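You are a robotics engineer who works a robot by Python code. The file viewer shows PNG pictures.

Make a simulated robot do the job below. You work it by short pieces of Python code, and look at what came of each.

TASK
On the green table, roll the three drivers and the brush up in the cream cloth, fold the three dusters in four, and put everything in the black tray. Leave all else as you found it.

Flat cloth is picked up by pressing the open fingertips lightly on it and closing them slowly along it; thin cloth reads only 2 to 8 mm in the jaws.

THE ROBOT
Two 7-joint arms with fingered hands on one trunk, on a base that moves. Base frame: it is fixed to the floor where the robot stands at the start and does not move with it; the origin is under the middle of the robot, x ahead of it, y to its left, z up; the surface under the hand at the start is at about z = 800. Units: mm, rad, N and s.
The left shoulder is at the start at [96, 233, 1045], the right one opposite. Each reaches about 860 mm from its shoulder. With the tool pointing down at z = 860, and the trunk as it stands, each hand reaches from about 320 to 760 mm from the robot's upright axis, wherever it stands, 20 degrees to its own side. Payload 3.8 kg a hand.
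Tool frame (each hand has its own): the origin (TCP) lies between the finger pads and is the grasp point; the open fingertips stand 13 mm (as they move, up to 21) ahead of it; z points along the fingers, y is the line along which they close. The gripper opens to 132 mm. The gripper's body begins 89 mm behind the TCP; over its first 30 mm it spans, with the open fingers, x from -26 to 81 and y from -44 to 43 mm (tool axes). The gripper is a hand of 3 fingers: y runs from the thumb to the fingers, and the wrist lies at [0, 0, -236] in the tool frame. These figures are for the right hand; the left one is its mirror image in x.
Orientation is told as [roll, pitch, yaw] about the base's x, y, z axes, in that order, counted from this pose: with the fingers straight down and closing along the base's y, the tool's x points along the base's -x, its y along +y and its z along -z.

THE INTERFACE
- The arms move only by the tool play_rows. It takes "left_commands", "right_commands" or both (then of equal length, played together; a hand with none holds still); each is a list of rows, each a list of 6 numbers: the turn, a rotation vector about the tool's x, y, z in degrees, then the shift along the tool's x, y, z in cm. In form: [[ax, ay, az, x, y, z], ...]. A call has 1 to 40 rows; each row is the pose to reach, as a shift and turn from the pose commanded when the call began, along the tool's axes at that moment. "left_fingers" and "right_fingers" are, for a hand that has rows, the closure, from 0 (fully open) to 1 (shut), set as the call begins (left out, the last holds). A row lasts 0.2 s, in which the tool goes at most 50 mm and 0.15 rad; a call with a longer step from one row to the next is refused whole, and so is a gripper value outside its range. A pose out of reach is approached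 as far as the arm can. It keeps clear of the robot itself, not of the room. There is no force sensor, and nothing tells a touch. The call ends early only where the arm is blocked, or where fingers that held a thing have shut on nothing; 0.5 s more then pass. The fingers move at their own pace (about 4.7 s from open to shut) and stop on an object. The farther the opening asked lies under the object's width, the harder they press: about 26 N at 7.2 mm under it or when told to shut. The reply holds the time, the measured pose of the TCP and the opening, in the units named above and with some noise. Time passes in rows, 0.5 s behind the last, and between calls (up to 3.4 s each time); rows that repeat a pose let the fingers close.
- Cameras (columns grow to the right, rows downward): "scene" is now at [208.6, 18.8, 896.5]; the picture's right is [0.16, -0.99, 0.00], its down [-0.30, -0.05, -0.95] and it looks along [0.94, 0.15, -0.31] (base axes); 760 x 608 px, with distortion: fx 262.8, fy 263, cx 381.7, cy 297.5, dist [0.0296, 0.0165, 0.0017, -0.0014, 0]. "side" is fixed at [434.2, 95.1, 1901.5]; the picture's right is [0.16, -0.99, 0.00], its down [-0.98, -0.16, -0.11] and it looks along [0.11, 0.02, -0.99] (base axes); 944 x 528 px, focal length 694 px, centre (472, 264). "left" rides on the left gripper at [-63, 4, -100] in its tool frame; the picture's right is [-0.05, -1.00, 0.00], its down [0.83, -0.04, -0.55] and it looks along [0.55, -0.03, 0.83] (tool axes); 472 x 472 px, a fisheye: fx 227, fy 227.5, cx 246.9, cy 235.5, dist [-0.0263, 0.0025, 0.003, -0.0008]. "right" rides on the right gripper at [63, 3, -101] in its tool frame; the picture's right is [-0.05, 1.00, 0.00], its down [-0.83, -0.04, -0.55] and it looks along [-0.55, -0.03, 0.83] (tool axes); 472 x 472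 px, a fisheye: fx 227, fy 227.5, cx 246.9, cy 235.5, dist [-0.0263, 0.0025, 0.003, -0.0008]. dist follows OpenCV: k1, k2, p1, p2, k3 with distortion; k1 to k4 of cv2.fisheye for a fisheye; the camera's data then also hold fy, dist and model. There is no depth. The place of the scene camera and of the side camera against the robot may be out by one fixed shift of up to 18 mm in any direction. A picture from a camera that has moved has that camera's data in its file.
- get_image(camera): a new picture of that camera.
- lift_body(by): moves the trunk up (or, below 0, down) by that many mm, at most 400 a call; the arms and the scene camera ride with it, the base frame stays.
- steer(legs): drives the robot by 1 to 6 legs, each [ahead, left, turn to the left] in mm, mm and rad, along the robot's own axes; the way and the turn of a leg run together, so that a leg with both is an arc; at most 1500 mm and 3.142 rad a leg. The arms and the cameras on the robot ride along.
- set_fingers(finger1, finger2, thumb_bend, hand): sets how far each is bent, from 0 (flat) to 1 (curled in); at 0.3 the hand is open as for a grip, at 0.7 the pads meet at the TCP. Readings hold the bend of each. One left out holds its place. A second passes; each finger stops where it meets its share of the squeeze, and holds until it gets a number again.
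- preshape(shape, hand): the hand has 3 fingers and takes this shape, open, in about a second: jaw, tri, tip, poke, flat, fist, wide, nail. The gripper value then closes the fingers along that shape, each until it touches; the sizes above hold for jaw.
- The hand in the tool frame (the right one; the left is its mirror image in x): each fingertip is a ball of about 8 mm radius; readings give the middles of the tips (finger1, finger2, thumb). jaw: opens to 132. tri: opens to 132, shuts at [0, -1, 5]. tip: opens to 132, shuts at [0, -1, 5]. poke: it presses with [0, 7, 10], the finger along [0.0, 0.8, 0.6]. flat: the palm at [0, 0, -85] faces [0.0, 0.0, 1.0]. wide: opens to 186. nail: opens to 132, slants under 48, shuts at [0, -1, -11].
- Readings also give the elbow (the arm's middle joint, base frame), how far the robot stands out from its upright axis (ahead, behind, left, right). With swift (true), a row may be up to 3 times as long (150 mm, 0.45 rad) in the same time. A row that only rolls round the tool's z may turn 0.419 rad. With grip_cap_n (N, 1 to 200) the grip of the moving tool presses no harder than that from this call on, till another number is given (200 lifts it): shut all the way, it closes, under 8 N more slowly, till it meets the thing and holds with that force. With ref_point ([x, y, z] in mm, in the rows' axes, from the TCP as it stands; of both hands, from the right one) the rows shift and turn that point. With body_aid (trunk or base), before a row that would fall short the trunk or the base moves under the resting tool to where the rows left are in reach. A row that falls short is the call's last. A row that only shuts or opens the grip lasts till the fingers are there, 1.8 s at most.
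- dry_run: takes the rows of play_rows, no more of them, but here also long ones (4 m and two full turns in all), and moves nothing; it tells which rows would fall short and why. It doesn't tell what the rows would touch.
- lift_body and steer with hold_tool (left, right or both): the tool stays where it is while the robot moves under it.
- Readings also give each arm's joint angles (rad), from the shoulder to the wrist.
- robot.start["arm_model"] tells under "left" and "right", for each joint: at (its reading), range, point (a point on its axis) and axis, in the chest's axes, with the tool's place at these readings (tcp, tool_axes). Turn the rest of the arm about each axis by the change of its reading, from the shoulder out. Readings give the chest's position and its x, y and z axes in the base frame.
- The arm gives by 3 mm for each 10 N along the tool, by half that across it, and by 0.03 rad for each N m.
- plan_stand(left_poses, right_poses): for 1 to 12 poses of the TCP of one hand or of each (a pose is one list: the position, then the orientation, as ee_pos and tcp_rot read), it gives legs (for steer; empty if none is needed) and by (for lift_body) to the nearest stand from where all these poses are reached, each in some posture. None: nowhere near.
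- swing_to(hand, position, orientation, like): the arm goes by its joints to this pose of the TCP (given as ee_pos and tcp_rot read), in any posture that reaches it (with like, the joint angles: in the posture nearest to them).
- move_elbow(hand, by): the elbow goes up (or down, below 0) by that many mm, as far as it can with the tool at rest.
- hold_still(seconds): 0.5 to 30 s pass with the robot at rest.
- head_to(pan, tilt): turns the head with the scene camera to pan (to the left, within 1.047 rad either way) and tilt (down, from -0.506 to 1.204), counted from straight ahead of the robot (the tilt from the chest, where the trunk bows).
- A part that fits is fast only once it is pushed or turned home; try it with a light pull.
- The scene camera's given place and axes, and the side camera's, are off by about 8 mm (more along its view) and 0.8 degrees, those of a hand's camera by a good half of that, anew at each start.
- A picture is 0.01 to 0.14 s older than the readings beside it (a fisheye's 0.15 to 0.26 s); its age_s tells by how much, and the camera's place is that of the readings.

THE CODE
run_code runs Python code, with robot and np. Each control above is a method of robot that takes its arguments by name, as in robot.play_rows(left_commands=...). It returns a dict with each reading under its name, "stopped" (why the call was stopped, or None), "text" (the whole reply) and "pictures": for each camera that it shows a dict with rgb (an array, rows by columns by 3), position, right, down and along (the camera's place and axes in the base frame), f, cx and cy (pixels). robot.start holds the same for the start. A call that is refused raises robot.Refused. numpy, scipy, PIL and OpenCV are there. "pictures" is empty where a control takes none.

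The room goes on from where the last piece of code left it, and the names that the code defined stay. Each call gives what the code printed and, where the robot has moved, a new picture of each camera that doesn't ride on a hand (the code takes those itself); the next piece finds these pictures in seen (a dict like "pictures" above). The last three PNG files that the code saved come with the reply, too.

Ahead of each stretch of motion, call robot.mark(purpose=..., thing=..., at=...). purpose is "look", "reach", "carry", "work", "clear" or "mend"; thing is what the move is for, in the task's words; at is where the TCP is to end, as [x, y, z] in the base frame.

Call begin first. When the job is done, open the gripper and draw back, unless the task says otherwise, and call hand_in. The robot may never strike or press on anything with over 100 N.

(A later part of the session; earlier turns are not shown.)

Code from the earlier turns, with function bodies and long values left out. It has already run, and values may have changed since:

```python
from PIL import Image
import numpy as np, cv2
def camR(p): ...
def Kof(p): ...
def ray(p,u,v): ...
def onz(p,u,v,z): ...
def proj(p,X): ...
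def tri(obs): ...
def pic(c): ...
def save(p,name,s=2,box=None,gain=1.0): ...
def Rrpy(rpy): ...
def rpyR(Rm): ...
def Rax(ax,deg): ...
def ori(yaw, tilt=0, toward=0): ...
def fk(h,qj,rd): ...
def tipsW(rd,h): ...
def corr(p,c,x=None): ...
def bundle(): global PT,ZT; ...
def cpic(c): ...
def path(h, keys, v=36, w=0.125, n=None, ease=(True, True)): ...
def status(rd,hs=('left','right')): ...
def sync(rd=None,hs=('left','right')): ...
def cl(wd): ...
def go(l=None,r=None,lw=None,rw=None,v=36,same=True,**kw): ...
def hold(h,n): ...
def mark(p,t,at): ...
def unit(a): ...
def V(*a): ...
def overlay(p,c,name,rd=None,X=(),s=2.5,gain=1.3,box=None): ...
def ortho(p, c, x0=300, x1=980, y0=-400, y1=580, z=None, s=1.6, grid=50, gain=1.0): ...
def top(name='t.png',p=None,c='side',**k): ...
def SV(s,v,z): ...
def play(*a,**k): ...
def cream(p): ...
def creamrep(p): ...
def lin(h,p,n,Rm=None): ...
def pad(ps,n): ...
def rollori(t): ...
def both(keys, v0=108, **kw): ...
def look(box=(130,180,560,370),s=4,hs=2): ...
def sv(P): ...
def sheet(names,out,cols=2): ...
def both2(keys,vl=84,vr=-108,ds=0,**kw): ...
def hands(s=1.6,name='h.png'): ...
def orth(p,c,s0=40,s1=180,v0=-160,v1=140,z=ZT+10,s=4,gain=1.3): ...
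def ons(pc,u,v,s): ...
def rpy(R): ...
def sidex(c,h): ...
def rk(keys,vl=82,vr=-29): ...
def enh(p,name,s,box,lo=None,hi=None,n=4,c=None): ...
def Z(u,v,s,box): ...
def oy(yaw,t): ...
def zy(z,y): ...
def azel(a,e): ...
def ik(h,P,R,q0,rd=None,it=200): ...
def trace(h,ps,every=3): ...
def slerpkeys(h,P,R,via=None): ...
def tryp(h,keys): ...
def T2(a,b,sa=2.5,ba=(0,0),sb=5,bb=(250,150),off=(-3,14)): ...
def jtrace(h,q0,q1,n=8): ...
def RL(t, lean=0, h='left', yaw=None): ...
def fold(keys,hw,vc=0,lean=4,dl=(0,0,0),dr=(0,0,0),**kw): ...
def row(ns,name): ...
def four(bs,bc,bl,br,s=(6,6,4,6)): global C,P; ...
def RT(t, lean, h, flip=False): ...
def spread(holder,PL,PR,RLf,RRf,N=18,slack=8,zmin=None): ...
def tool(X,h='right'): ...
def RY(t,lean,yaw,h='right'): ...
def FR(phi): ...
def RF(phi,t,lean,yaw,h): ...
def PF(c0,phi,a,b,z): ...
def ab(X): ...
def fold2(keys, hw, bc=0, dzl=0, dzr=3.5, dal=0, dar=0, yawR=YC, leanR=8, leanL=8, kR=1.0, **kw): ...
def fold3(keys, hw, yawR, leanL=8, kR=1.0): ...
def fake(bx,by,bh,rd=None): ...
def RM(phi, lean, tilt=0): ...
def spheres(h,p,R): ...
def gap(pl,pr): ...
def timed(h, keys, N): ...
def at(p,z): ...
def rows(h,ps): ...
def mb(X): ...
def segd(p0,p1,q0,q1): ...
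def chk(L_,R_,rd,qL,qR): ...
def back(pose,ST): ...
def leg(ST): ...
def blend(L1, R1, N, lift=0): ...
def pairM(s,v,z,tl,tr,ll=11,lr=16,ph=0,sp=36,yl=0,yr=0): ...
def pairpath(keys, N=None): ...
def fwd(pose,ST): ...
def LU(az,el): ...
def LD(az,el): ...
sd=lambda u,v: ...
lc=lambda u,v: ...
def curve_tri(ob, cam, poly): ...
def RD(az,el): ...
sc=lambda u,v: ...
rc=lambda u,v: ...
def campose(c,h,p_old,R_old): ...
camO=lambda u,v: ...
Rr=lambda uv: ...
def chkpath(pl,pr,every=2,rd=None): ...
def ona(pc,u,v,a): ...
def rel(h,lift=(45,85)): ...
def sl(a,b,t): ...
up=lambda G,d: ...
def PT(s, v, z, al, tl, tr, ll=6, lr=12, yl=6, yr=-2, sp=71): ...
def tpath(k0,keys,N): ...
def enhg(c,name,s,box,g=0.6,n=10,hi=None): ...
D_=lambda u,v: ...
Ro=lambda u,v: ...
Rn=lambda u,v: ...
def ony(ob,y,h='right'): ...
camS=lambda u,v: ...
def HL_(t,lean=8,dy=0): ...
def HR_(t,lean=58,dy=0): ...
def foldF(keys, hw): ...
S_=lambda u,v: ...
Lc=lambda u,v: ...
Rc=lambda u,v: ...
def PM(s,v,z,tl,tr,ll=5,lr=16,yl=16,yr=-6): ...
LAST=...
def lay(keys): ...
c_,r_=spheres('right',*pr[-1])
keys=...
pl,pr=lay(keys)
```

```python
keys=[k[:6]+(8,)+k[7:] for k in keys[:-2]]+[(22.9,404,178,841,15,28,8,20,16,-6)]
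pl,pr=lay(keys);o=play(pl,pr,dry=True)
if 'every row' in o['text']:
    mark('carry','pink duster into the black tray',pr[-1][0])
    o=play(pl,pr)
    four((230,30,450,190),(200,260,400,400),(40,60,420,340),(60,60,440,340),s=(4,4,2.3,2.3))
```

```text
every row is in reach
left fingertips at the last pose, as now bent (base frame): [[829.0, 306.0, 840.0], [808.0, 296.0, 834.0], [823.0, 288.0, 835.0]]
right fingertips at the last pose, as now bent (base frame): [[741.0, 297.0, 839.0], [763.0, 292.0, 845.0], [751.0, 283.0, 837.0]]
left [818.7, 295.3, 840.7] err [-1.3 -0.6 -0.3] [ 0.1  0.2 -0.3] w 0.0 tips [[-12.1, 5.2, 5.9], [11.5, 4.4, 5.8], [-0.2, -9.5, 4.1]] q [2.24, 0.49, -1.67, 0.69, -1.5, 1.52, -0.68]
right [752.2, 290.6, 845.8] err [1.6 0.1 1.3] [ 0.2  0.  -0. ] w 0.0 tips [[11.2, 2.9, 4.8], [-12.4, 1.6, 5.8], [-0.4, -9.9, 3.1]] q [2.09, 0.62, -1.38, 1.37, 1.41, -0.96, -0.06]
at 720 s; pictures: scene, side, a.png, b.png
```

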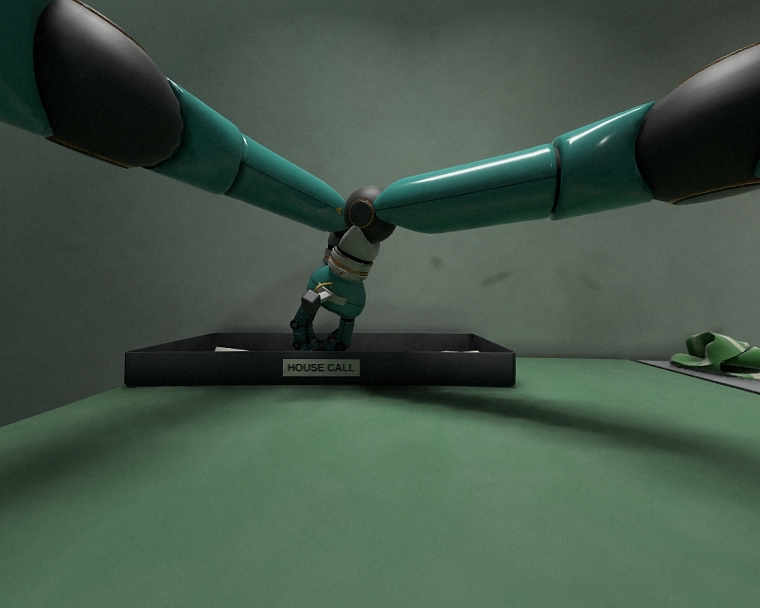

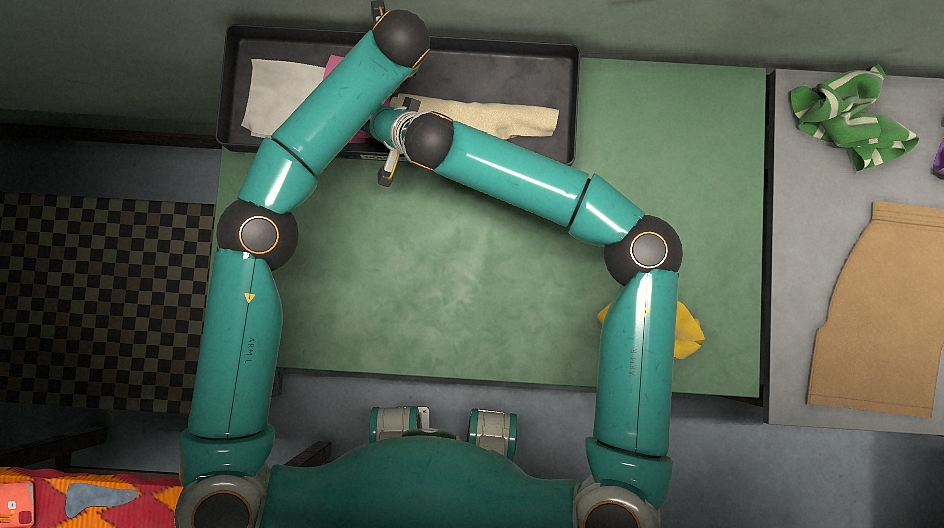

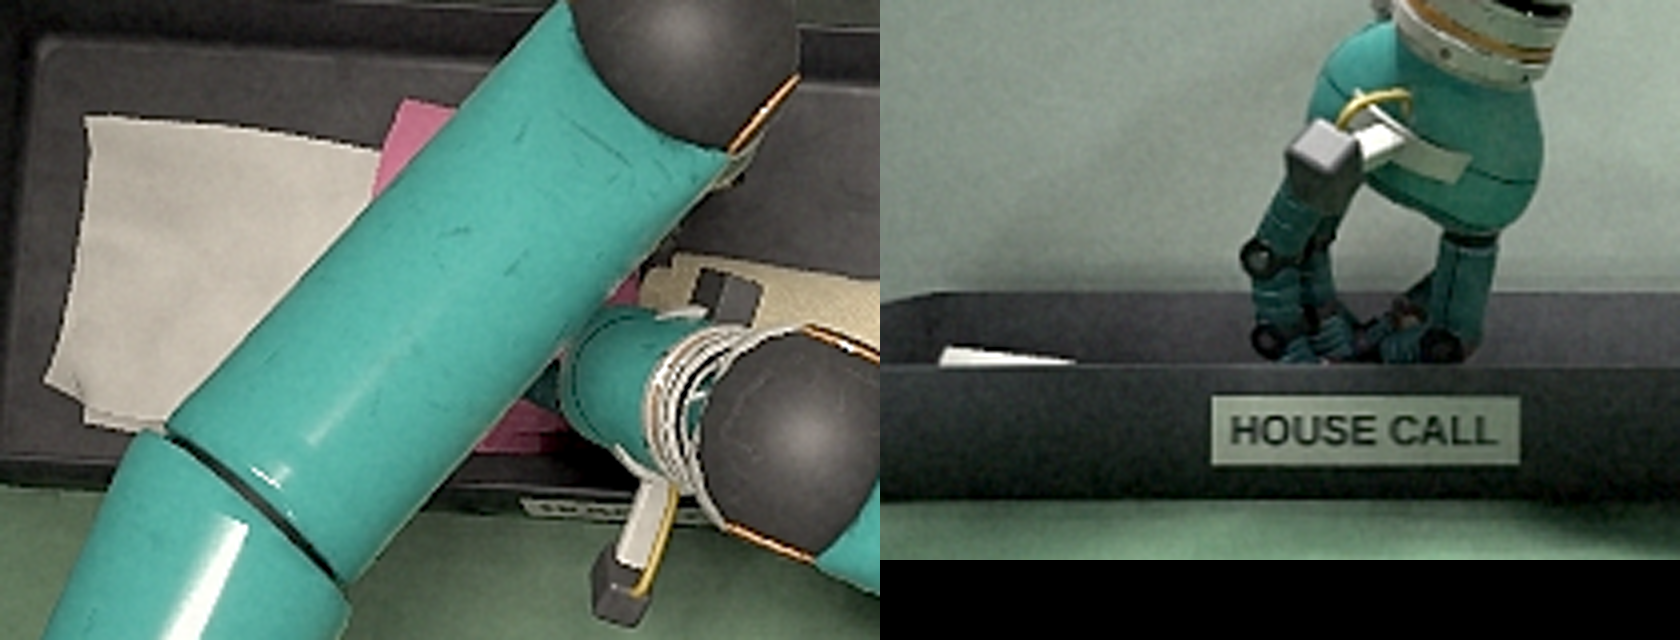

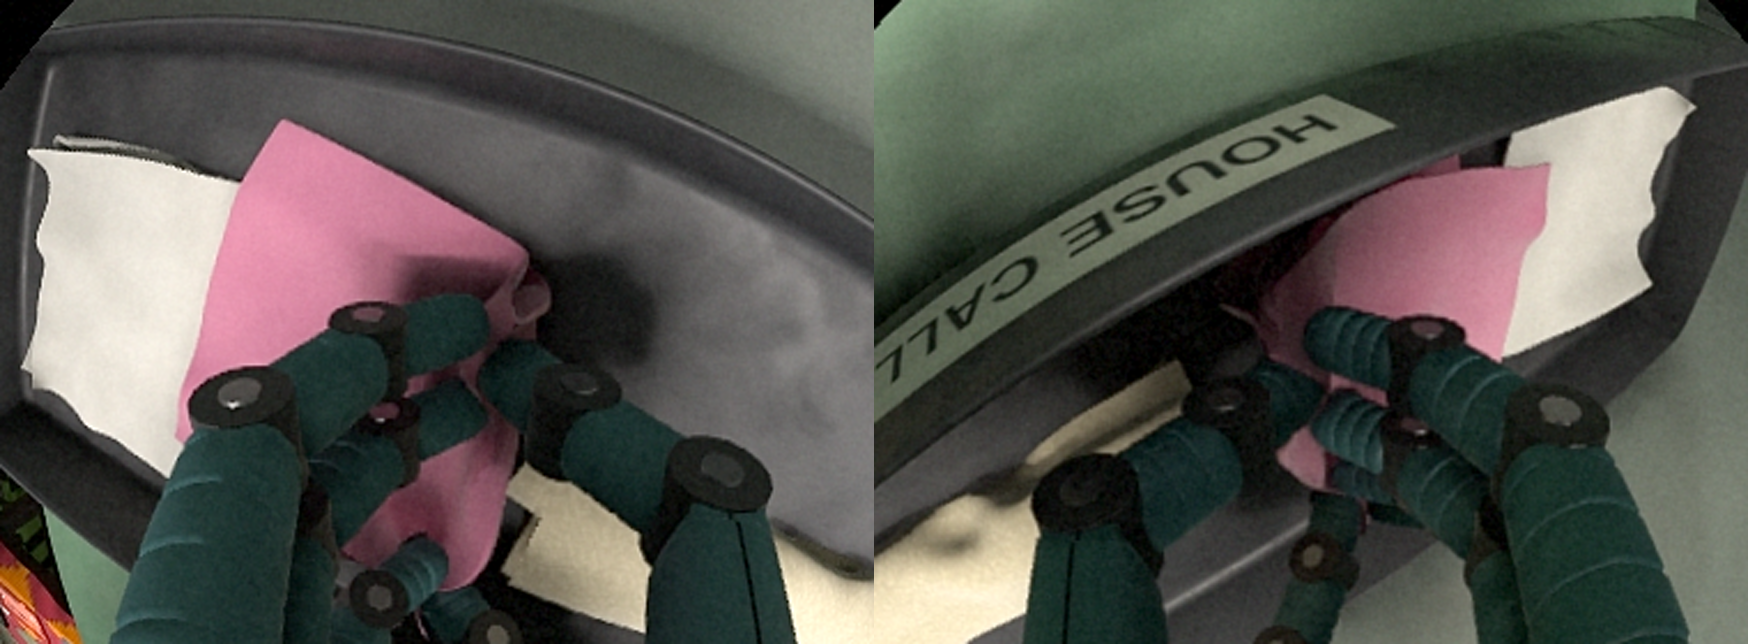

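```python
import inspect
status(LAST) if 'status' in globals() else None
```

```text
left [818.7, 295.3, 840.7] err [-1.3 -0.6 -0.3] [ 0.1  0.2 -0.3] w 0.0 tips [[-12.1, 5.2, 5.9], [11.5, 4.4, 5.8], [-0.2, -9.5, 4.1]] q [2.24, 0.49, -1.67, 0.69, -1.5, 1.52, -0.68]
right [752.2, 290.6, 845.8] err [1.6 0.1 1.3] [ 0.2  0.  -0. ] w 0.0 tips [[11.2, 2.9, 4.8], [-12.4, 1.6, 5.8], [-0.4, -9.9, 3.1]] q [2.09, 0.62, -1.38, 1.37, 1.41, -0.96, -0.06]
at 720 s; pictures: none, as the robot has not moved
```

```python
P={c:pic(c) for c in('scene','side','left','right')};C={c:corr(P[c],c) for c in P}
Image.fromarray(P['side']['rgb']).save('a.png');Image.fromarray(P['scene']['rgb']).save('b.png')
Image.fromarray(np.hstack([P['left']['rgb'],P['right']['rgb']])).resize((1888,944),Image.BICUBIC).save('c.png')
```

```text
at 720 s; pictures: a.png, b.png, c.png
```

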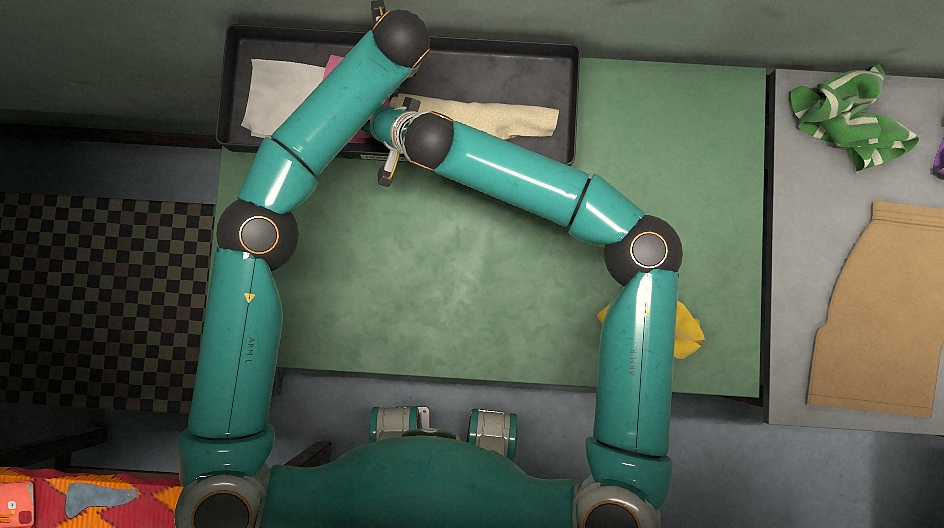

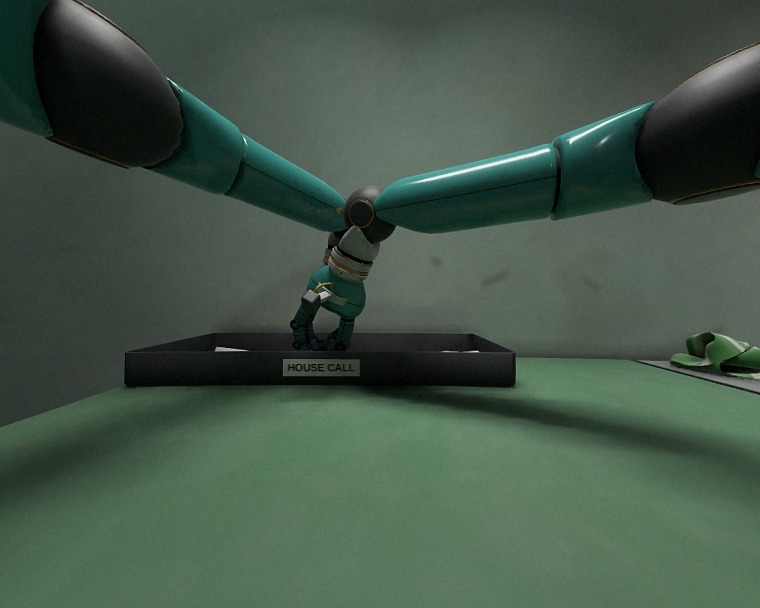

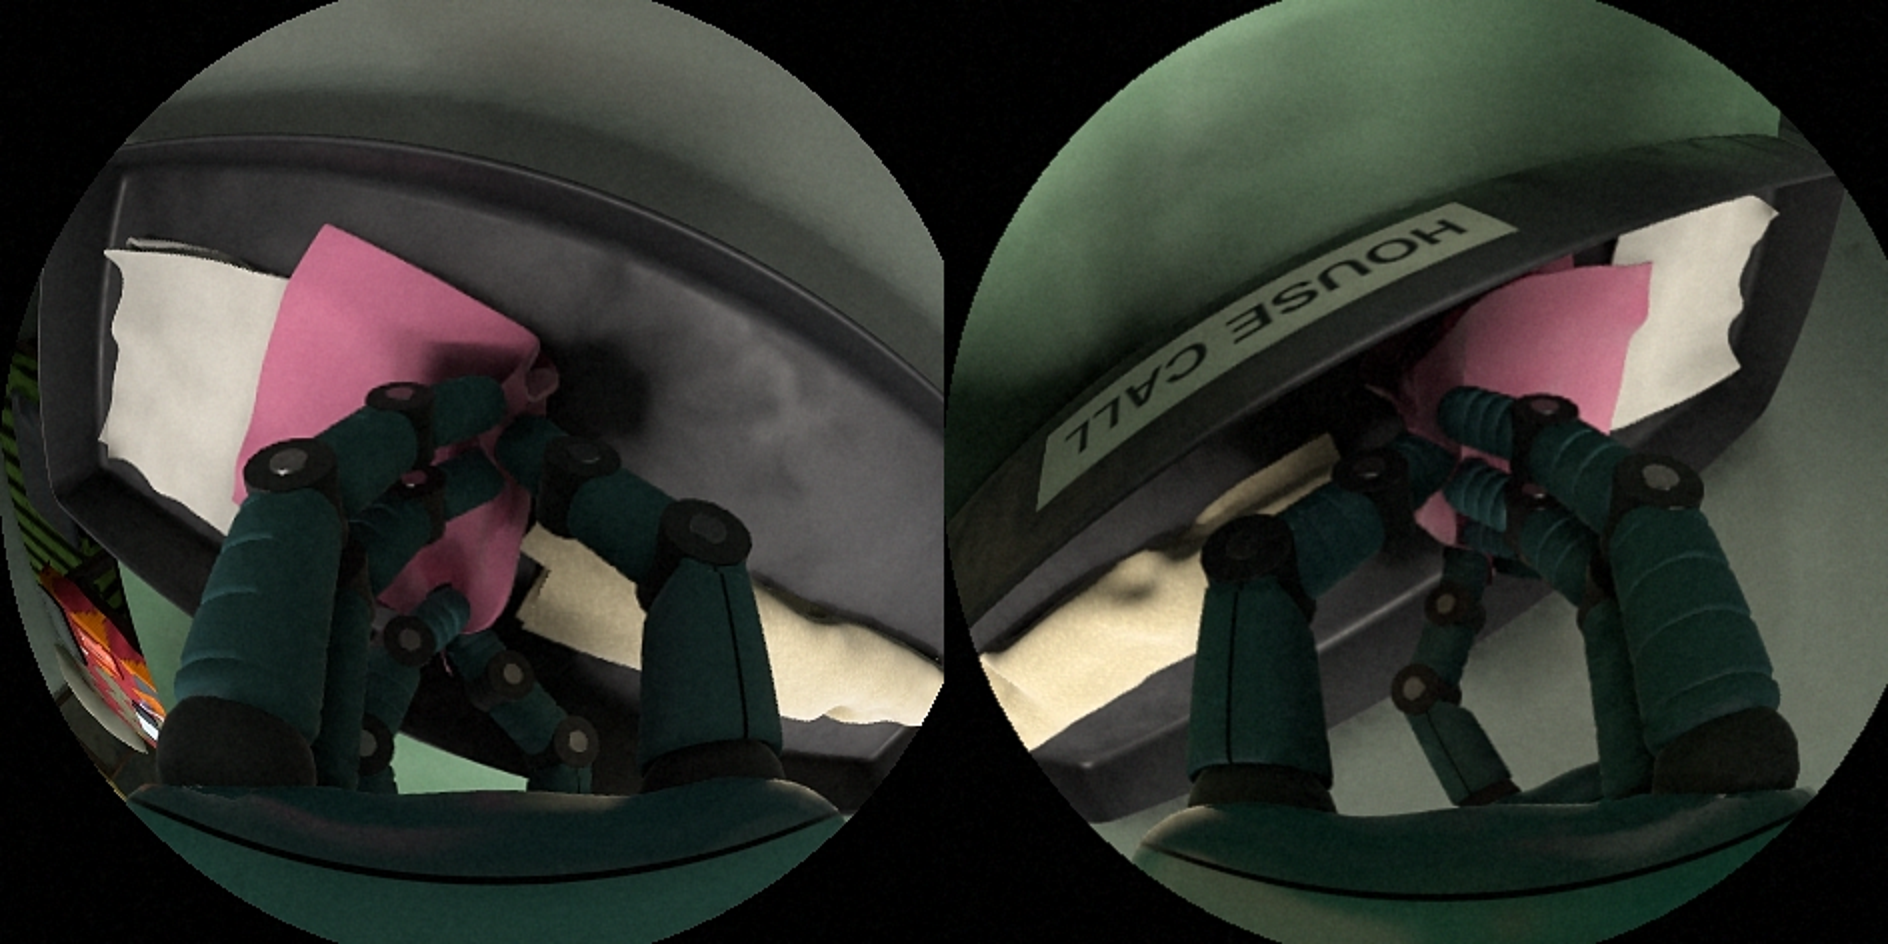

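```python
kw=dict(ll=8,lr=20,yl=16,yr=-6)
a,b=PM(404,173,831,15,27,**kw)
mark('carry','pink duster',a[0])
pl,pr=pairpath([(2,a,b)])
play(pl,pr)
a2,b2=PM(404,171,834,15,27,**kw)
mark('clear','pink duster',a2[0])
pl,pr=pairpath([(2,a,b),(5,a2,b2)])
play(pl,pr,lw=22,rw=22)
four((300,20,480,190),(260,290,420,390),(130,80,330,360),(130,80,330,360),s=(5,6,4,4))
```

```text
left [819.3, 290.9, 832.2] err [-1.1 -0.   1.2] [ 0.1  0.1 -0.2] w 0.0 tips [[-12.1, 5.2, 5.9], [11.5, 4.4, 5.8], [-0.2, -9.5, 4.1]] q [2.22, 0.47, -1.67, 0.67, -1.51, 1.51, -0.68]
right [752.7, 285.3, 835.5] err [ 1.7 -0.2  1. ] [ 0.2 -0.  -0.2] w 0.0 tips [[11.2, 2.9, 4.8], [-12.2, 2.6, 5.8], [-0.4, -9.9, 3.1]] q [2.08, 0.62, -1.39, 1.38, 1.4, -0.97, -0.06]
left [820.5, 288.7, 834.0] err [-0.1 -0.2  0. ] [ 0.1 -0.  -0.2] w 22.4 tips [[-12.1, 18.9, 5.5], [11.8, 18.9, 5.3], [-0.1, -20.2, 3.4]] q [2.22, 0.46, -1.67, 0.66, -1.51, 1.51, -0.69]
right [751.1, 282.7, 837.7] err [-0.1 -0.8  0.2] [ 0.   0.1 -0. ] w 22.8 tips [[12.1, 19.2, 5.6], [-12.1, 20.0, 5.1], [-0.3, -21.3, 4.4]] q [2.08, 0.63, -1.38, 1.39, 1.4, -0.97, -0.06]
at 723 s; pictures: scene, side, a.png, b.png
```

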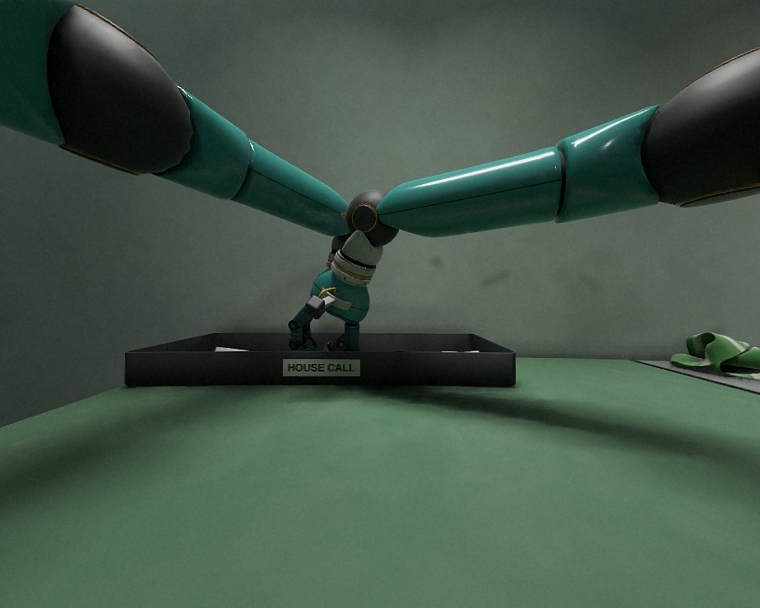

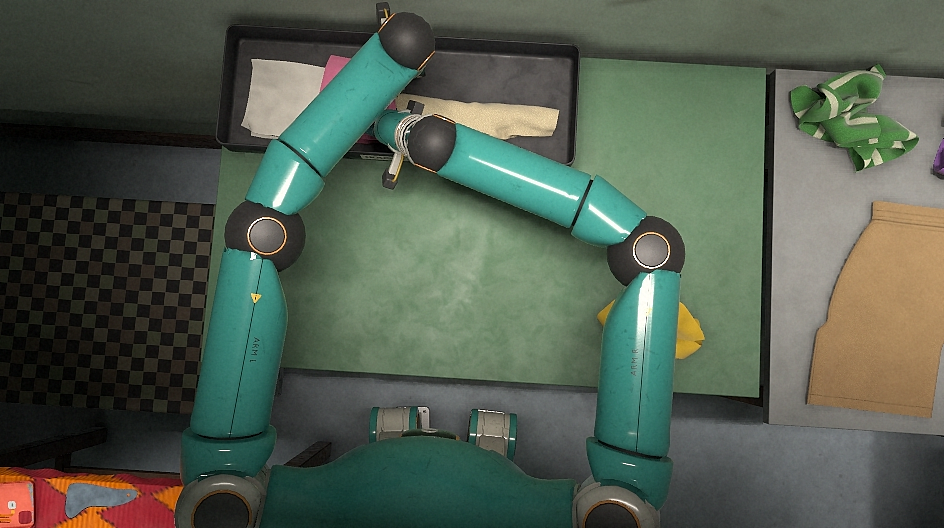

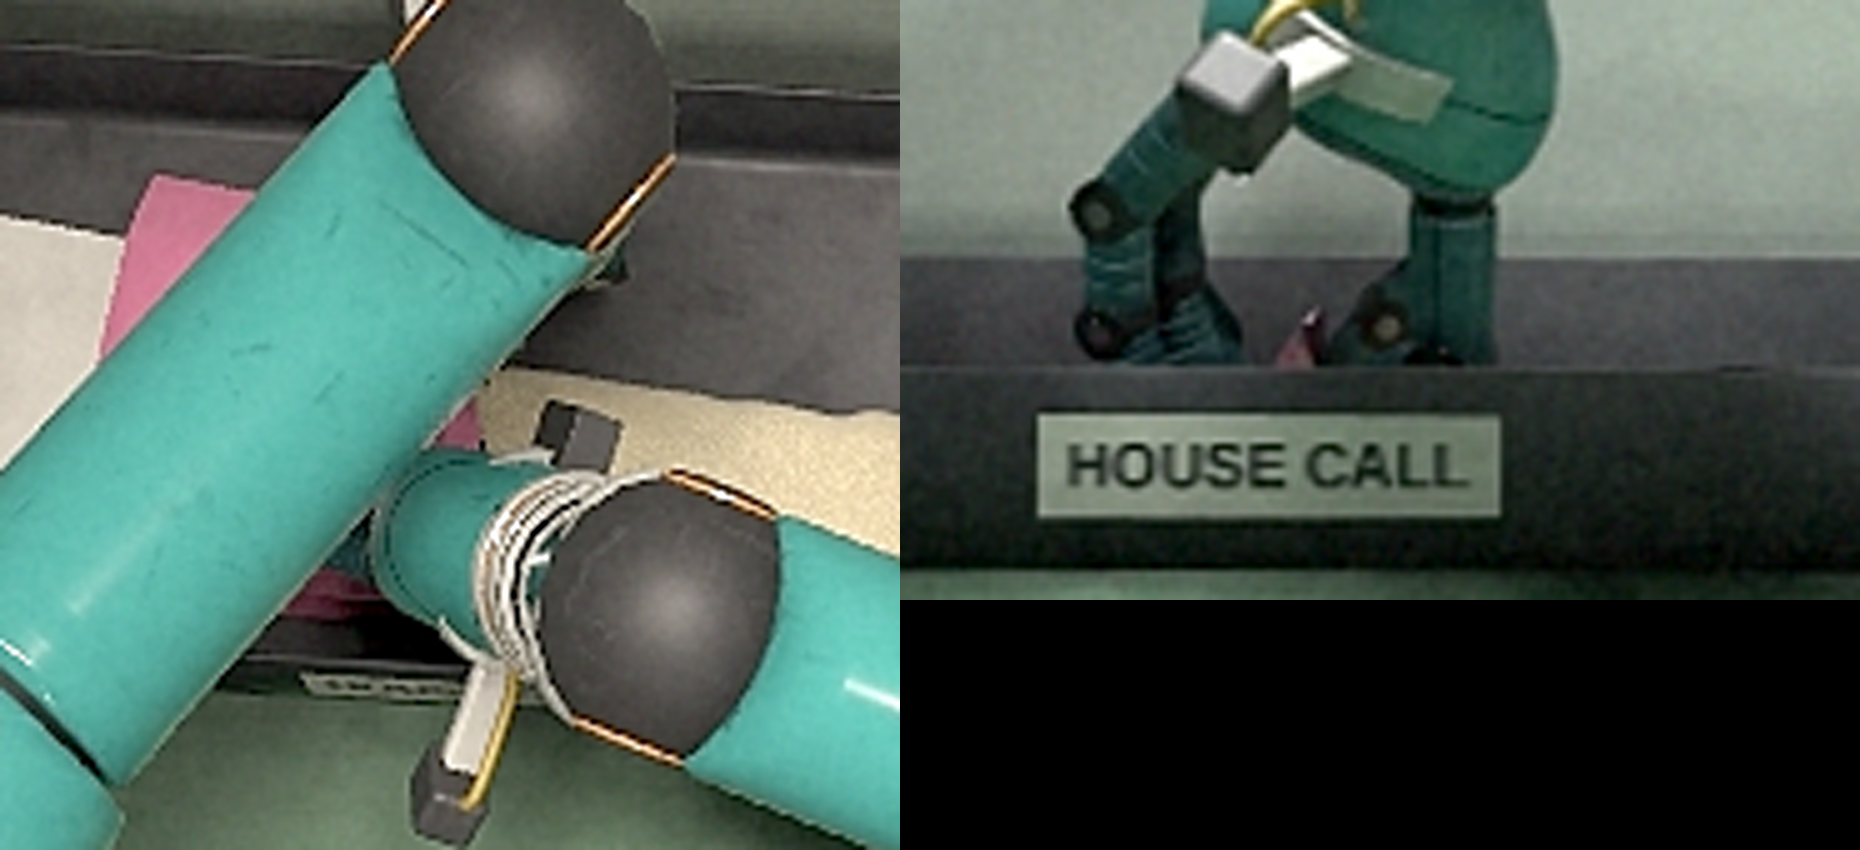

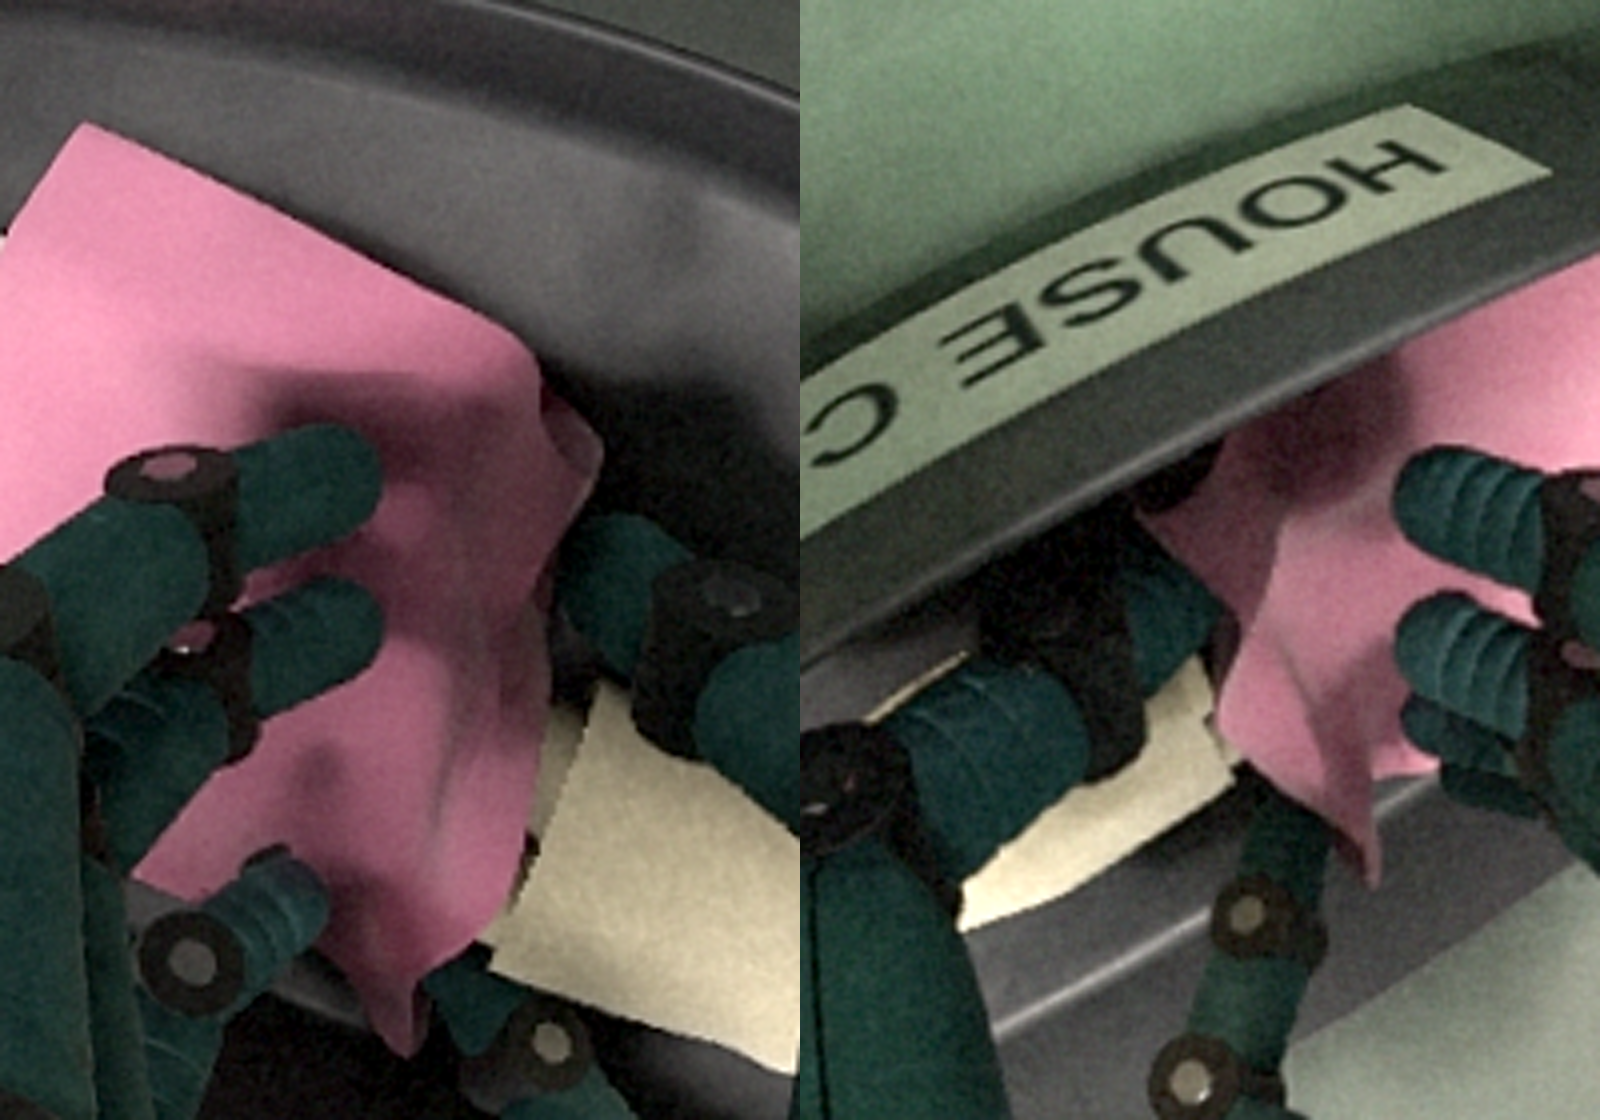

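```python
X,e=tri([(C['scene'],328.7,342),(C['left'],231,344),(C['right'],273,301)]);print(sv(X),e)
for h in('left','right'): print(h,[sv(t) for t in tipsW(LAST,h)])
X,e=tri([(C['left'],130+505/4,80+900/4),(C['right'],130+420/4,80+715/4)]);print(sv(X),e)
for u,v in[(85,125),(535,360),(600,440)]: print(sv(onz(C['left'],130+u/4,80+v/4,816)))
for u,v in[(600,685),(495,970),(550,720)]: print('roll',sv(onz(C['left'],130+u/4,80+v/4,825)))
```

```text
[385.5 154.4 863.6] [6.796316334069518, 1.3645669775059255, 6.083889461920868]
left [array([445.9, 192.7, 835.2]), array([423.1, 187.2, 830.6]), array([444.7, 152.7, 826.5])]
right [array([361.6, 192.3, 839.2]), array([384.1, 186.8, 846.2]), array([368.7, 153.5, 823.8])]
[390.4 150.9 832. ] [3.076227991683569, 3.07622799168354]
[481.6 257.9 816. ]
[466.6 174.3 816. ]
[459.3 161.7 816. ]
roll [428.2 148.4 825. ]
roll [368.9 142.8 825. ]
roll [419.9 152.9 825. ]
at 723 s; pictures: none, as the robot has not moved
```

```python
ks=[(1.6,404,168,843,14,24,8,20,16,-6),(3.6,404,146,851,13,24,8,20,16,-6),(5.6,402,126,874,12,25,8,20,16,-6),(8.5,392,112,945,10,25,8,18,14,-6)]
pl,pr=lay(ks)
o=play(pl,pr,dry=True)
if 'every row' in o['text']:
    mark('clear','pink duster',pl[-1][0])
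    play(pl,pr)
    four((220,20,480,190),(200,290,420,390),(130,80,400,360),(130,80,400,360),s=(4,4,3,3))
```

```text
every row is in reach
left fingertips at the last pose, as now bent (base frame): [[818.0, 251.0, 945.0], [796.0, 244.0, 941.0], [819.0, 211.0, 939.0]]
right fingertips at the last pose, as now bent (base frame): [[734.0, 244.0, 950.0], [757.0, 241.0, 956.0], [744.0, 206.0, 936.0]]
left [812.7, 229.0, 945.4] err [-0.5 -0.2  0.4] [ 0.1 -0.   0.2] w 22.4 tips [[-12.1, 18.9, 5.5], [11.8, 18.9, 5.3], [-0.1, -20.2, 3.4]] q [2.36, 0.3, -1.4, 0.36, -1.63, 1.72, -0.84]
right [744.4, 223.2, 949.2] err [ 0.5 -0.5  0.7] [ 0.  -0.1  0.2] w 22.8 tips [[12.1, 19.2, 5.6], [-12.1, 20.0, 5.1], [-0.3, -21.3, 4.4]] q [2.23, 0.82, -1.3, 1.48, 1.62, -1.17, -0.17]
at 726 s; pictures: scene, side, a.png, b.png
```

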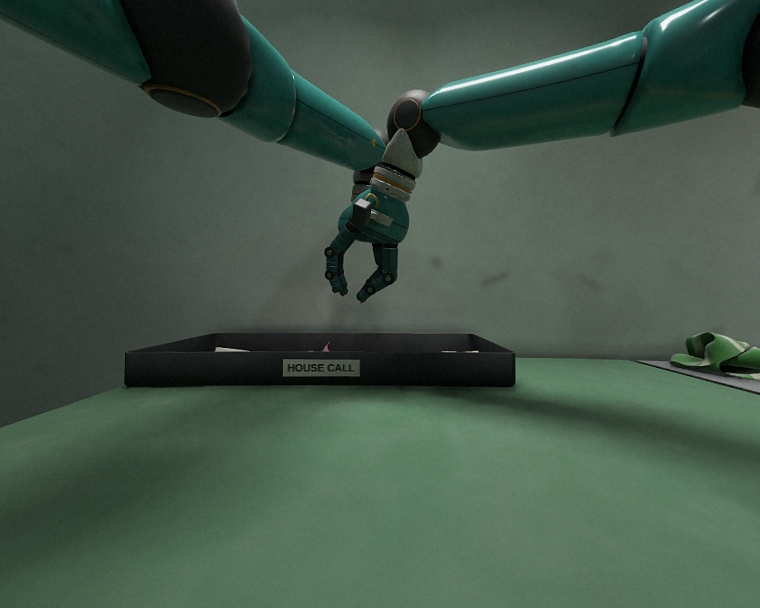

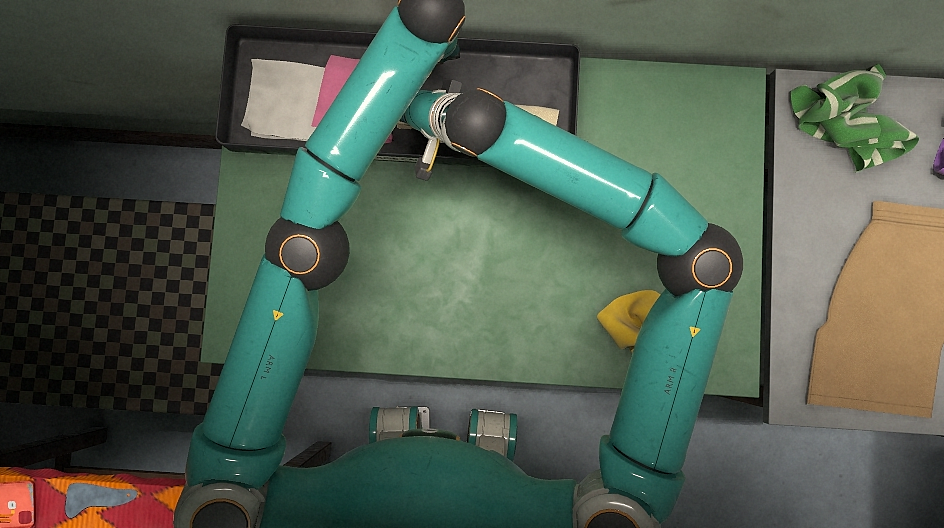

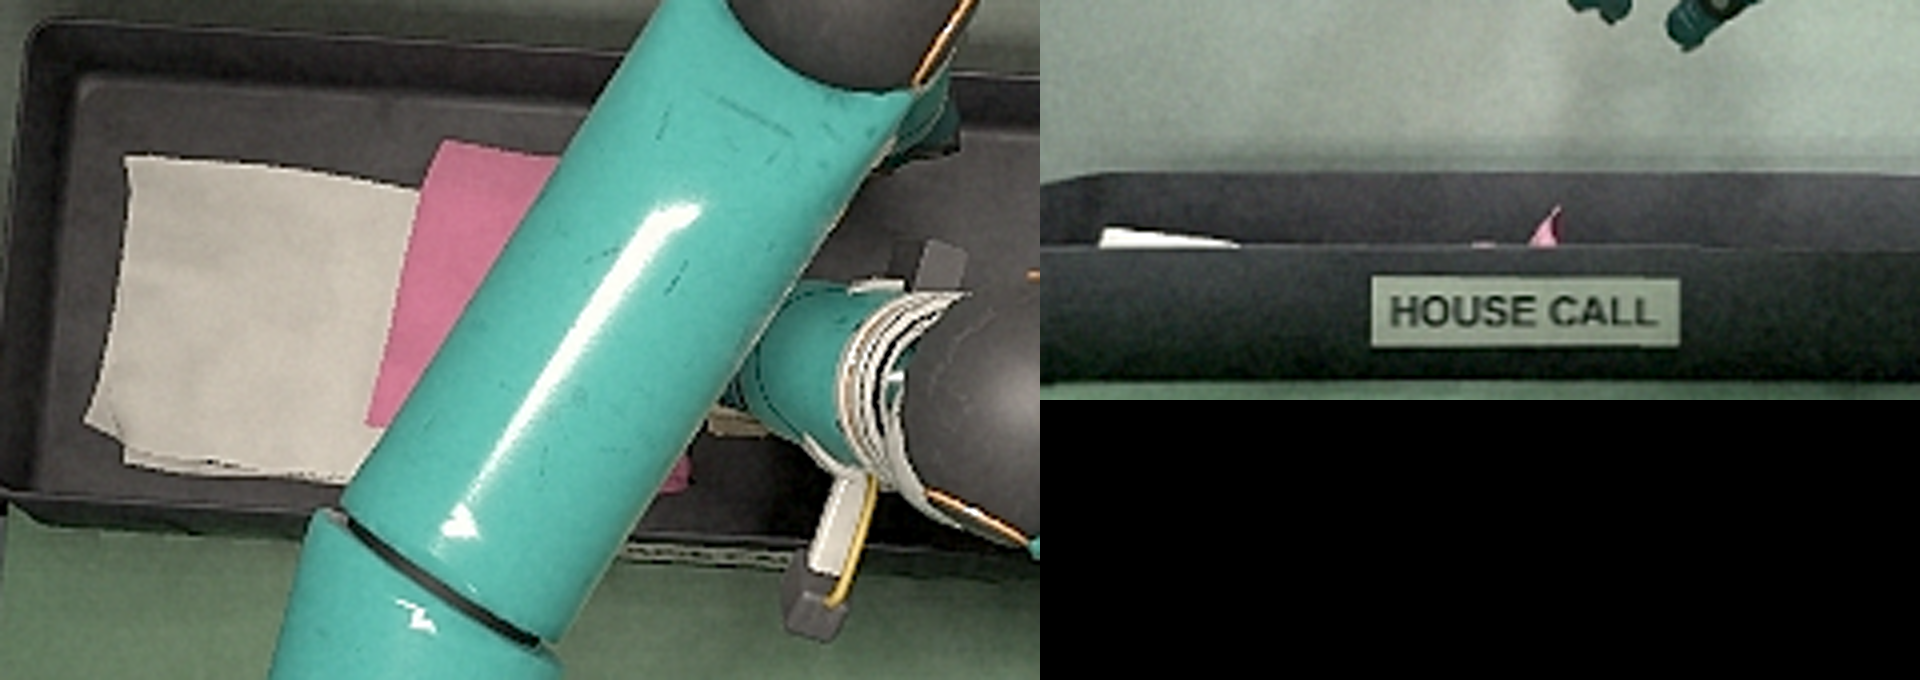

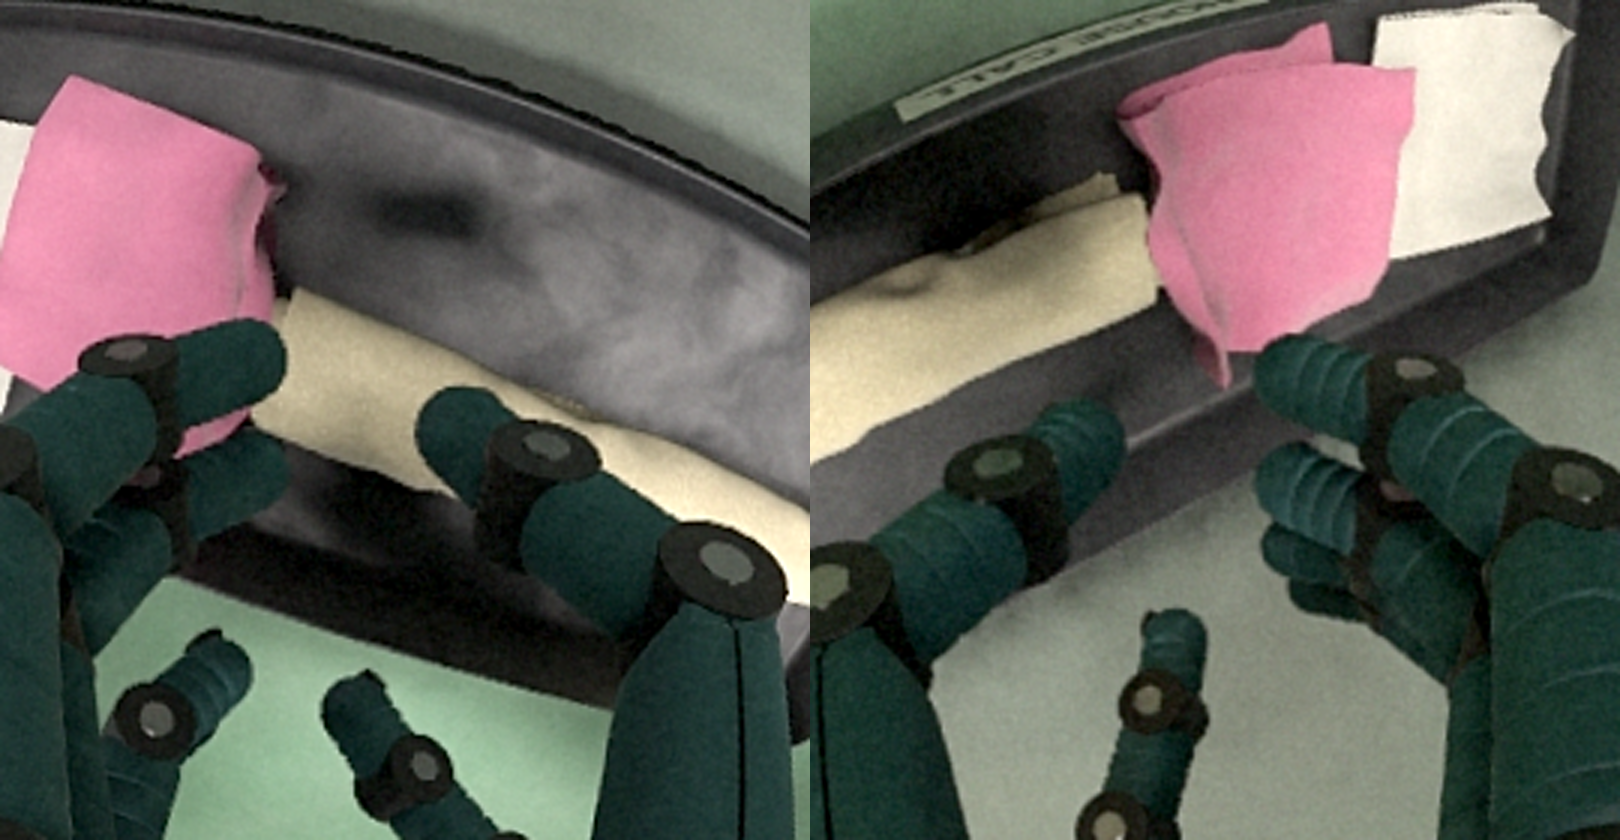

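```python
X,e=tri([(C['scene'],329,341.8),(C['right'],268.3,208.5)]);print(sv(X),e,proj(C['left'],X),proj(C['side'],X))
for u,v in[(1415,70),(1327,24),(1118,105),(1230,350),(1370,295)]: print(sv(onz(C['right'],130+(u-810)/3,80+v/3,818)))
enh(P['right'],'a.png',8,(200,70,360,230),n=6,c='right');enh(P['left'],'b.png',8,(110,90,270,250),n=6,c='left');enh(P['scene'],'c.png',14,(280,325,380,365),n=8,c='scene')
```

```text
[461.6 168.9 845.1] [0.5947882612964778, 0.5947882612965121] [[213.9 135.4]] [[387.8  62.9]]
[362.5 292.6 818. ]
[334.9 245.5 818. ]
[345.3 158.5 818. ]
[471.9 187.5 818. ]
[477.5 269.8 818. ]
at 726 s; pictures: a.png, b.png, c.png
```

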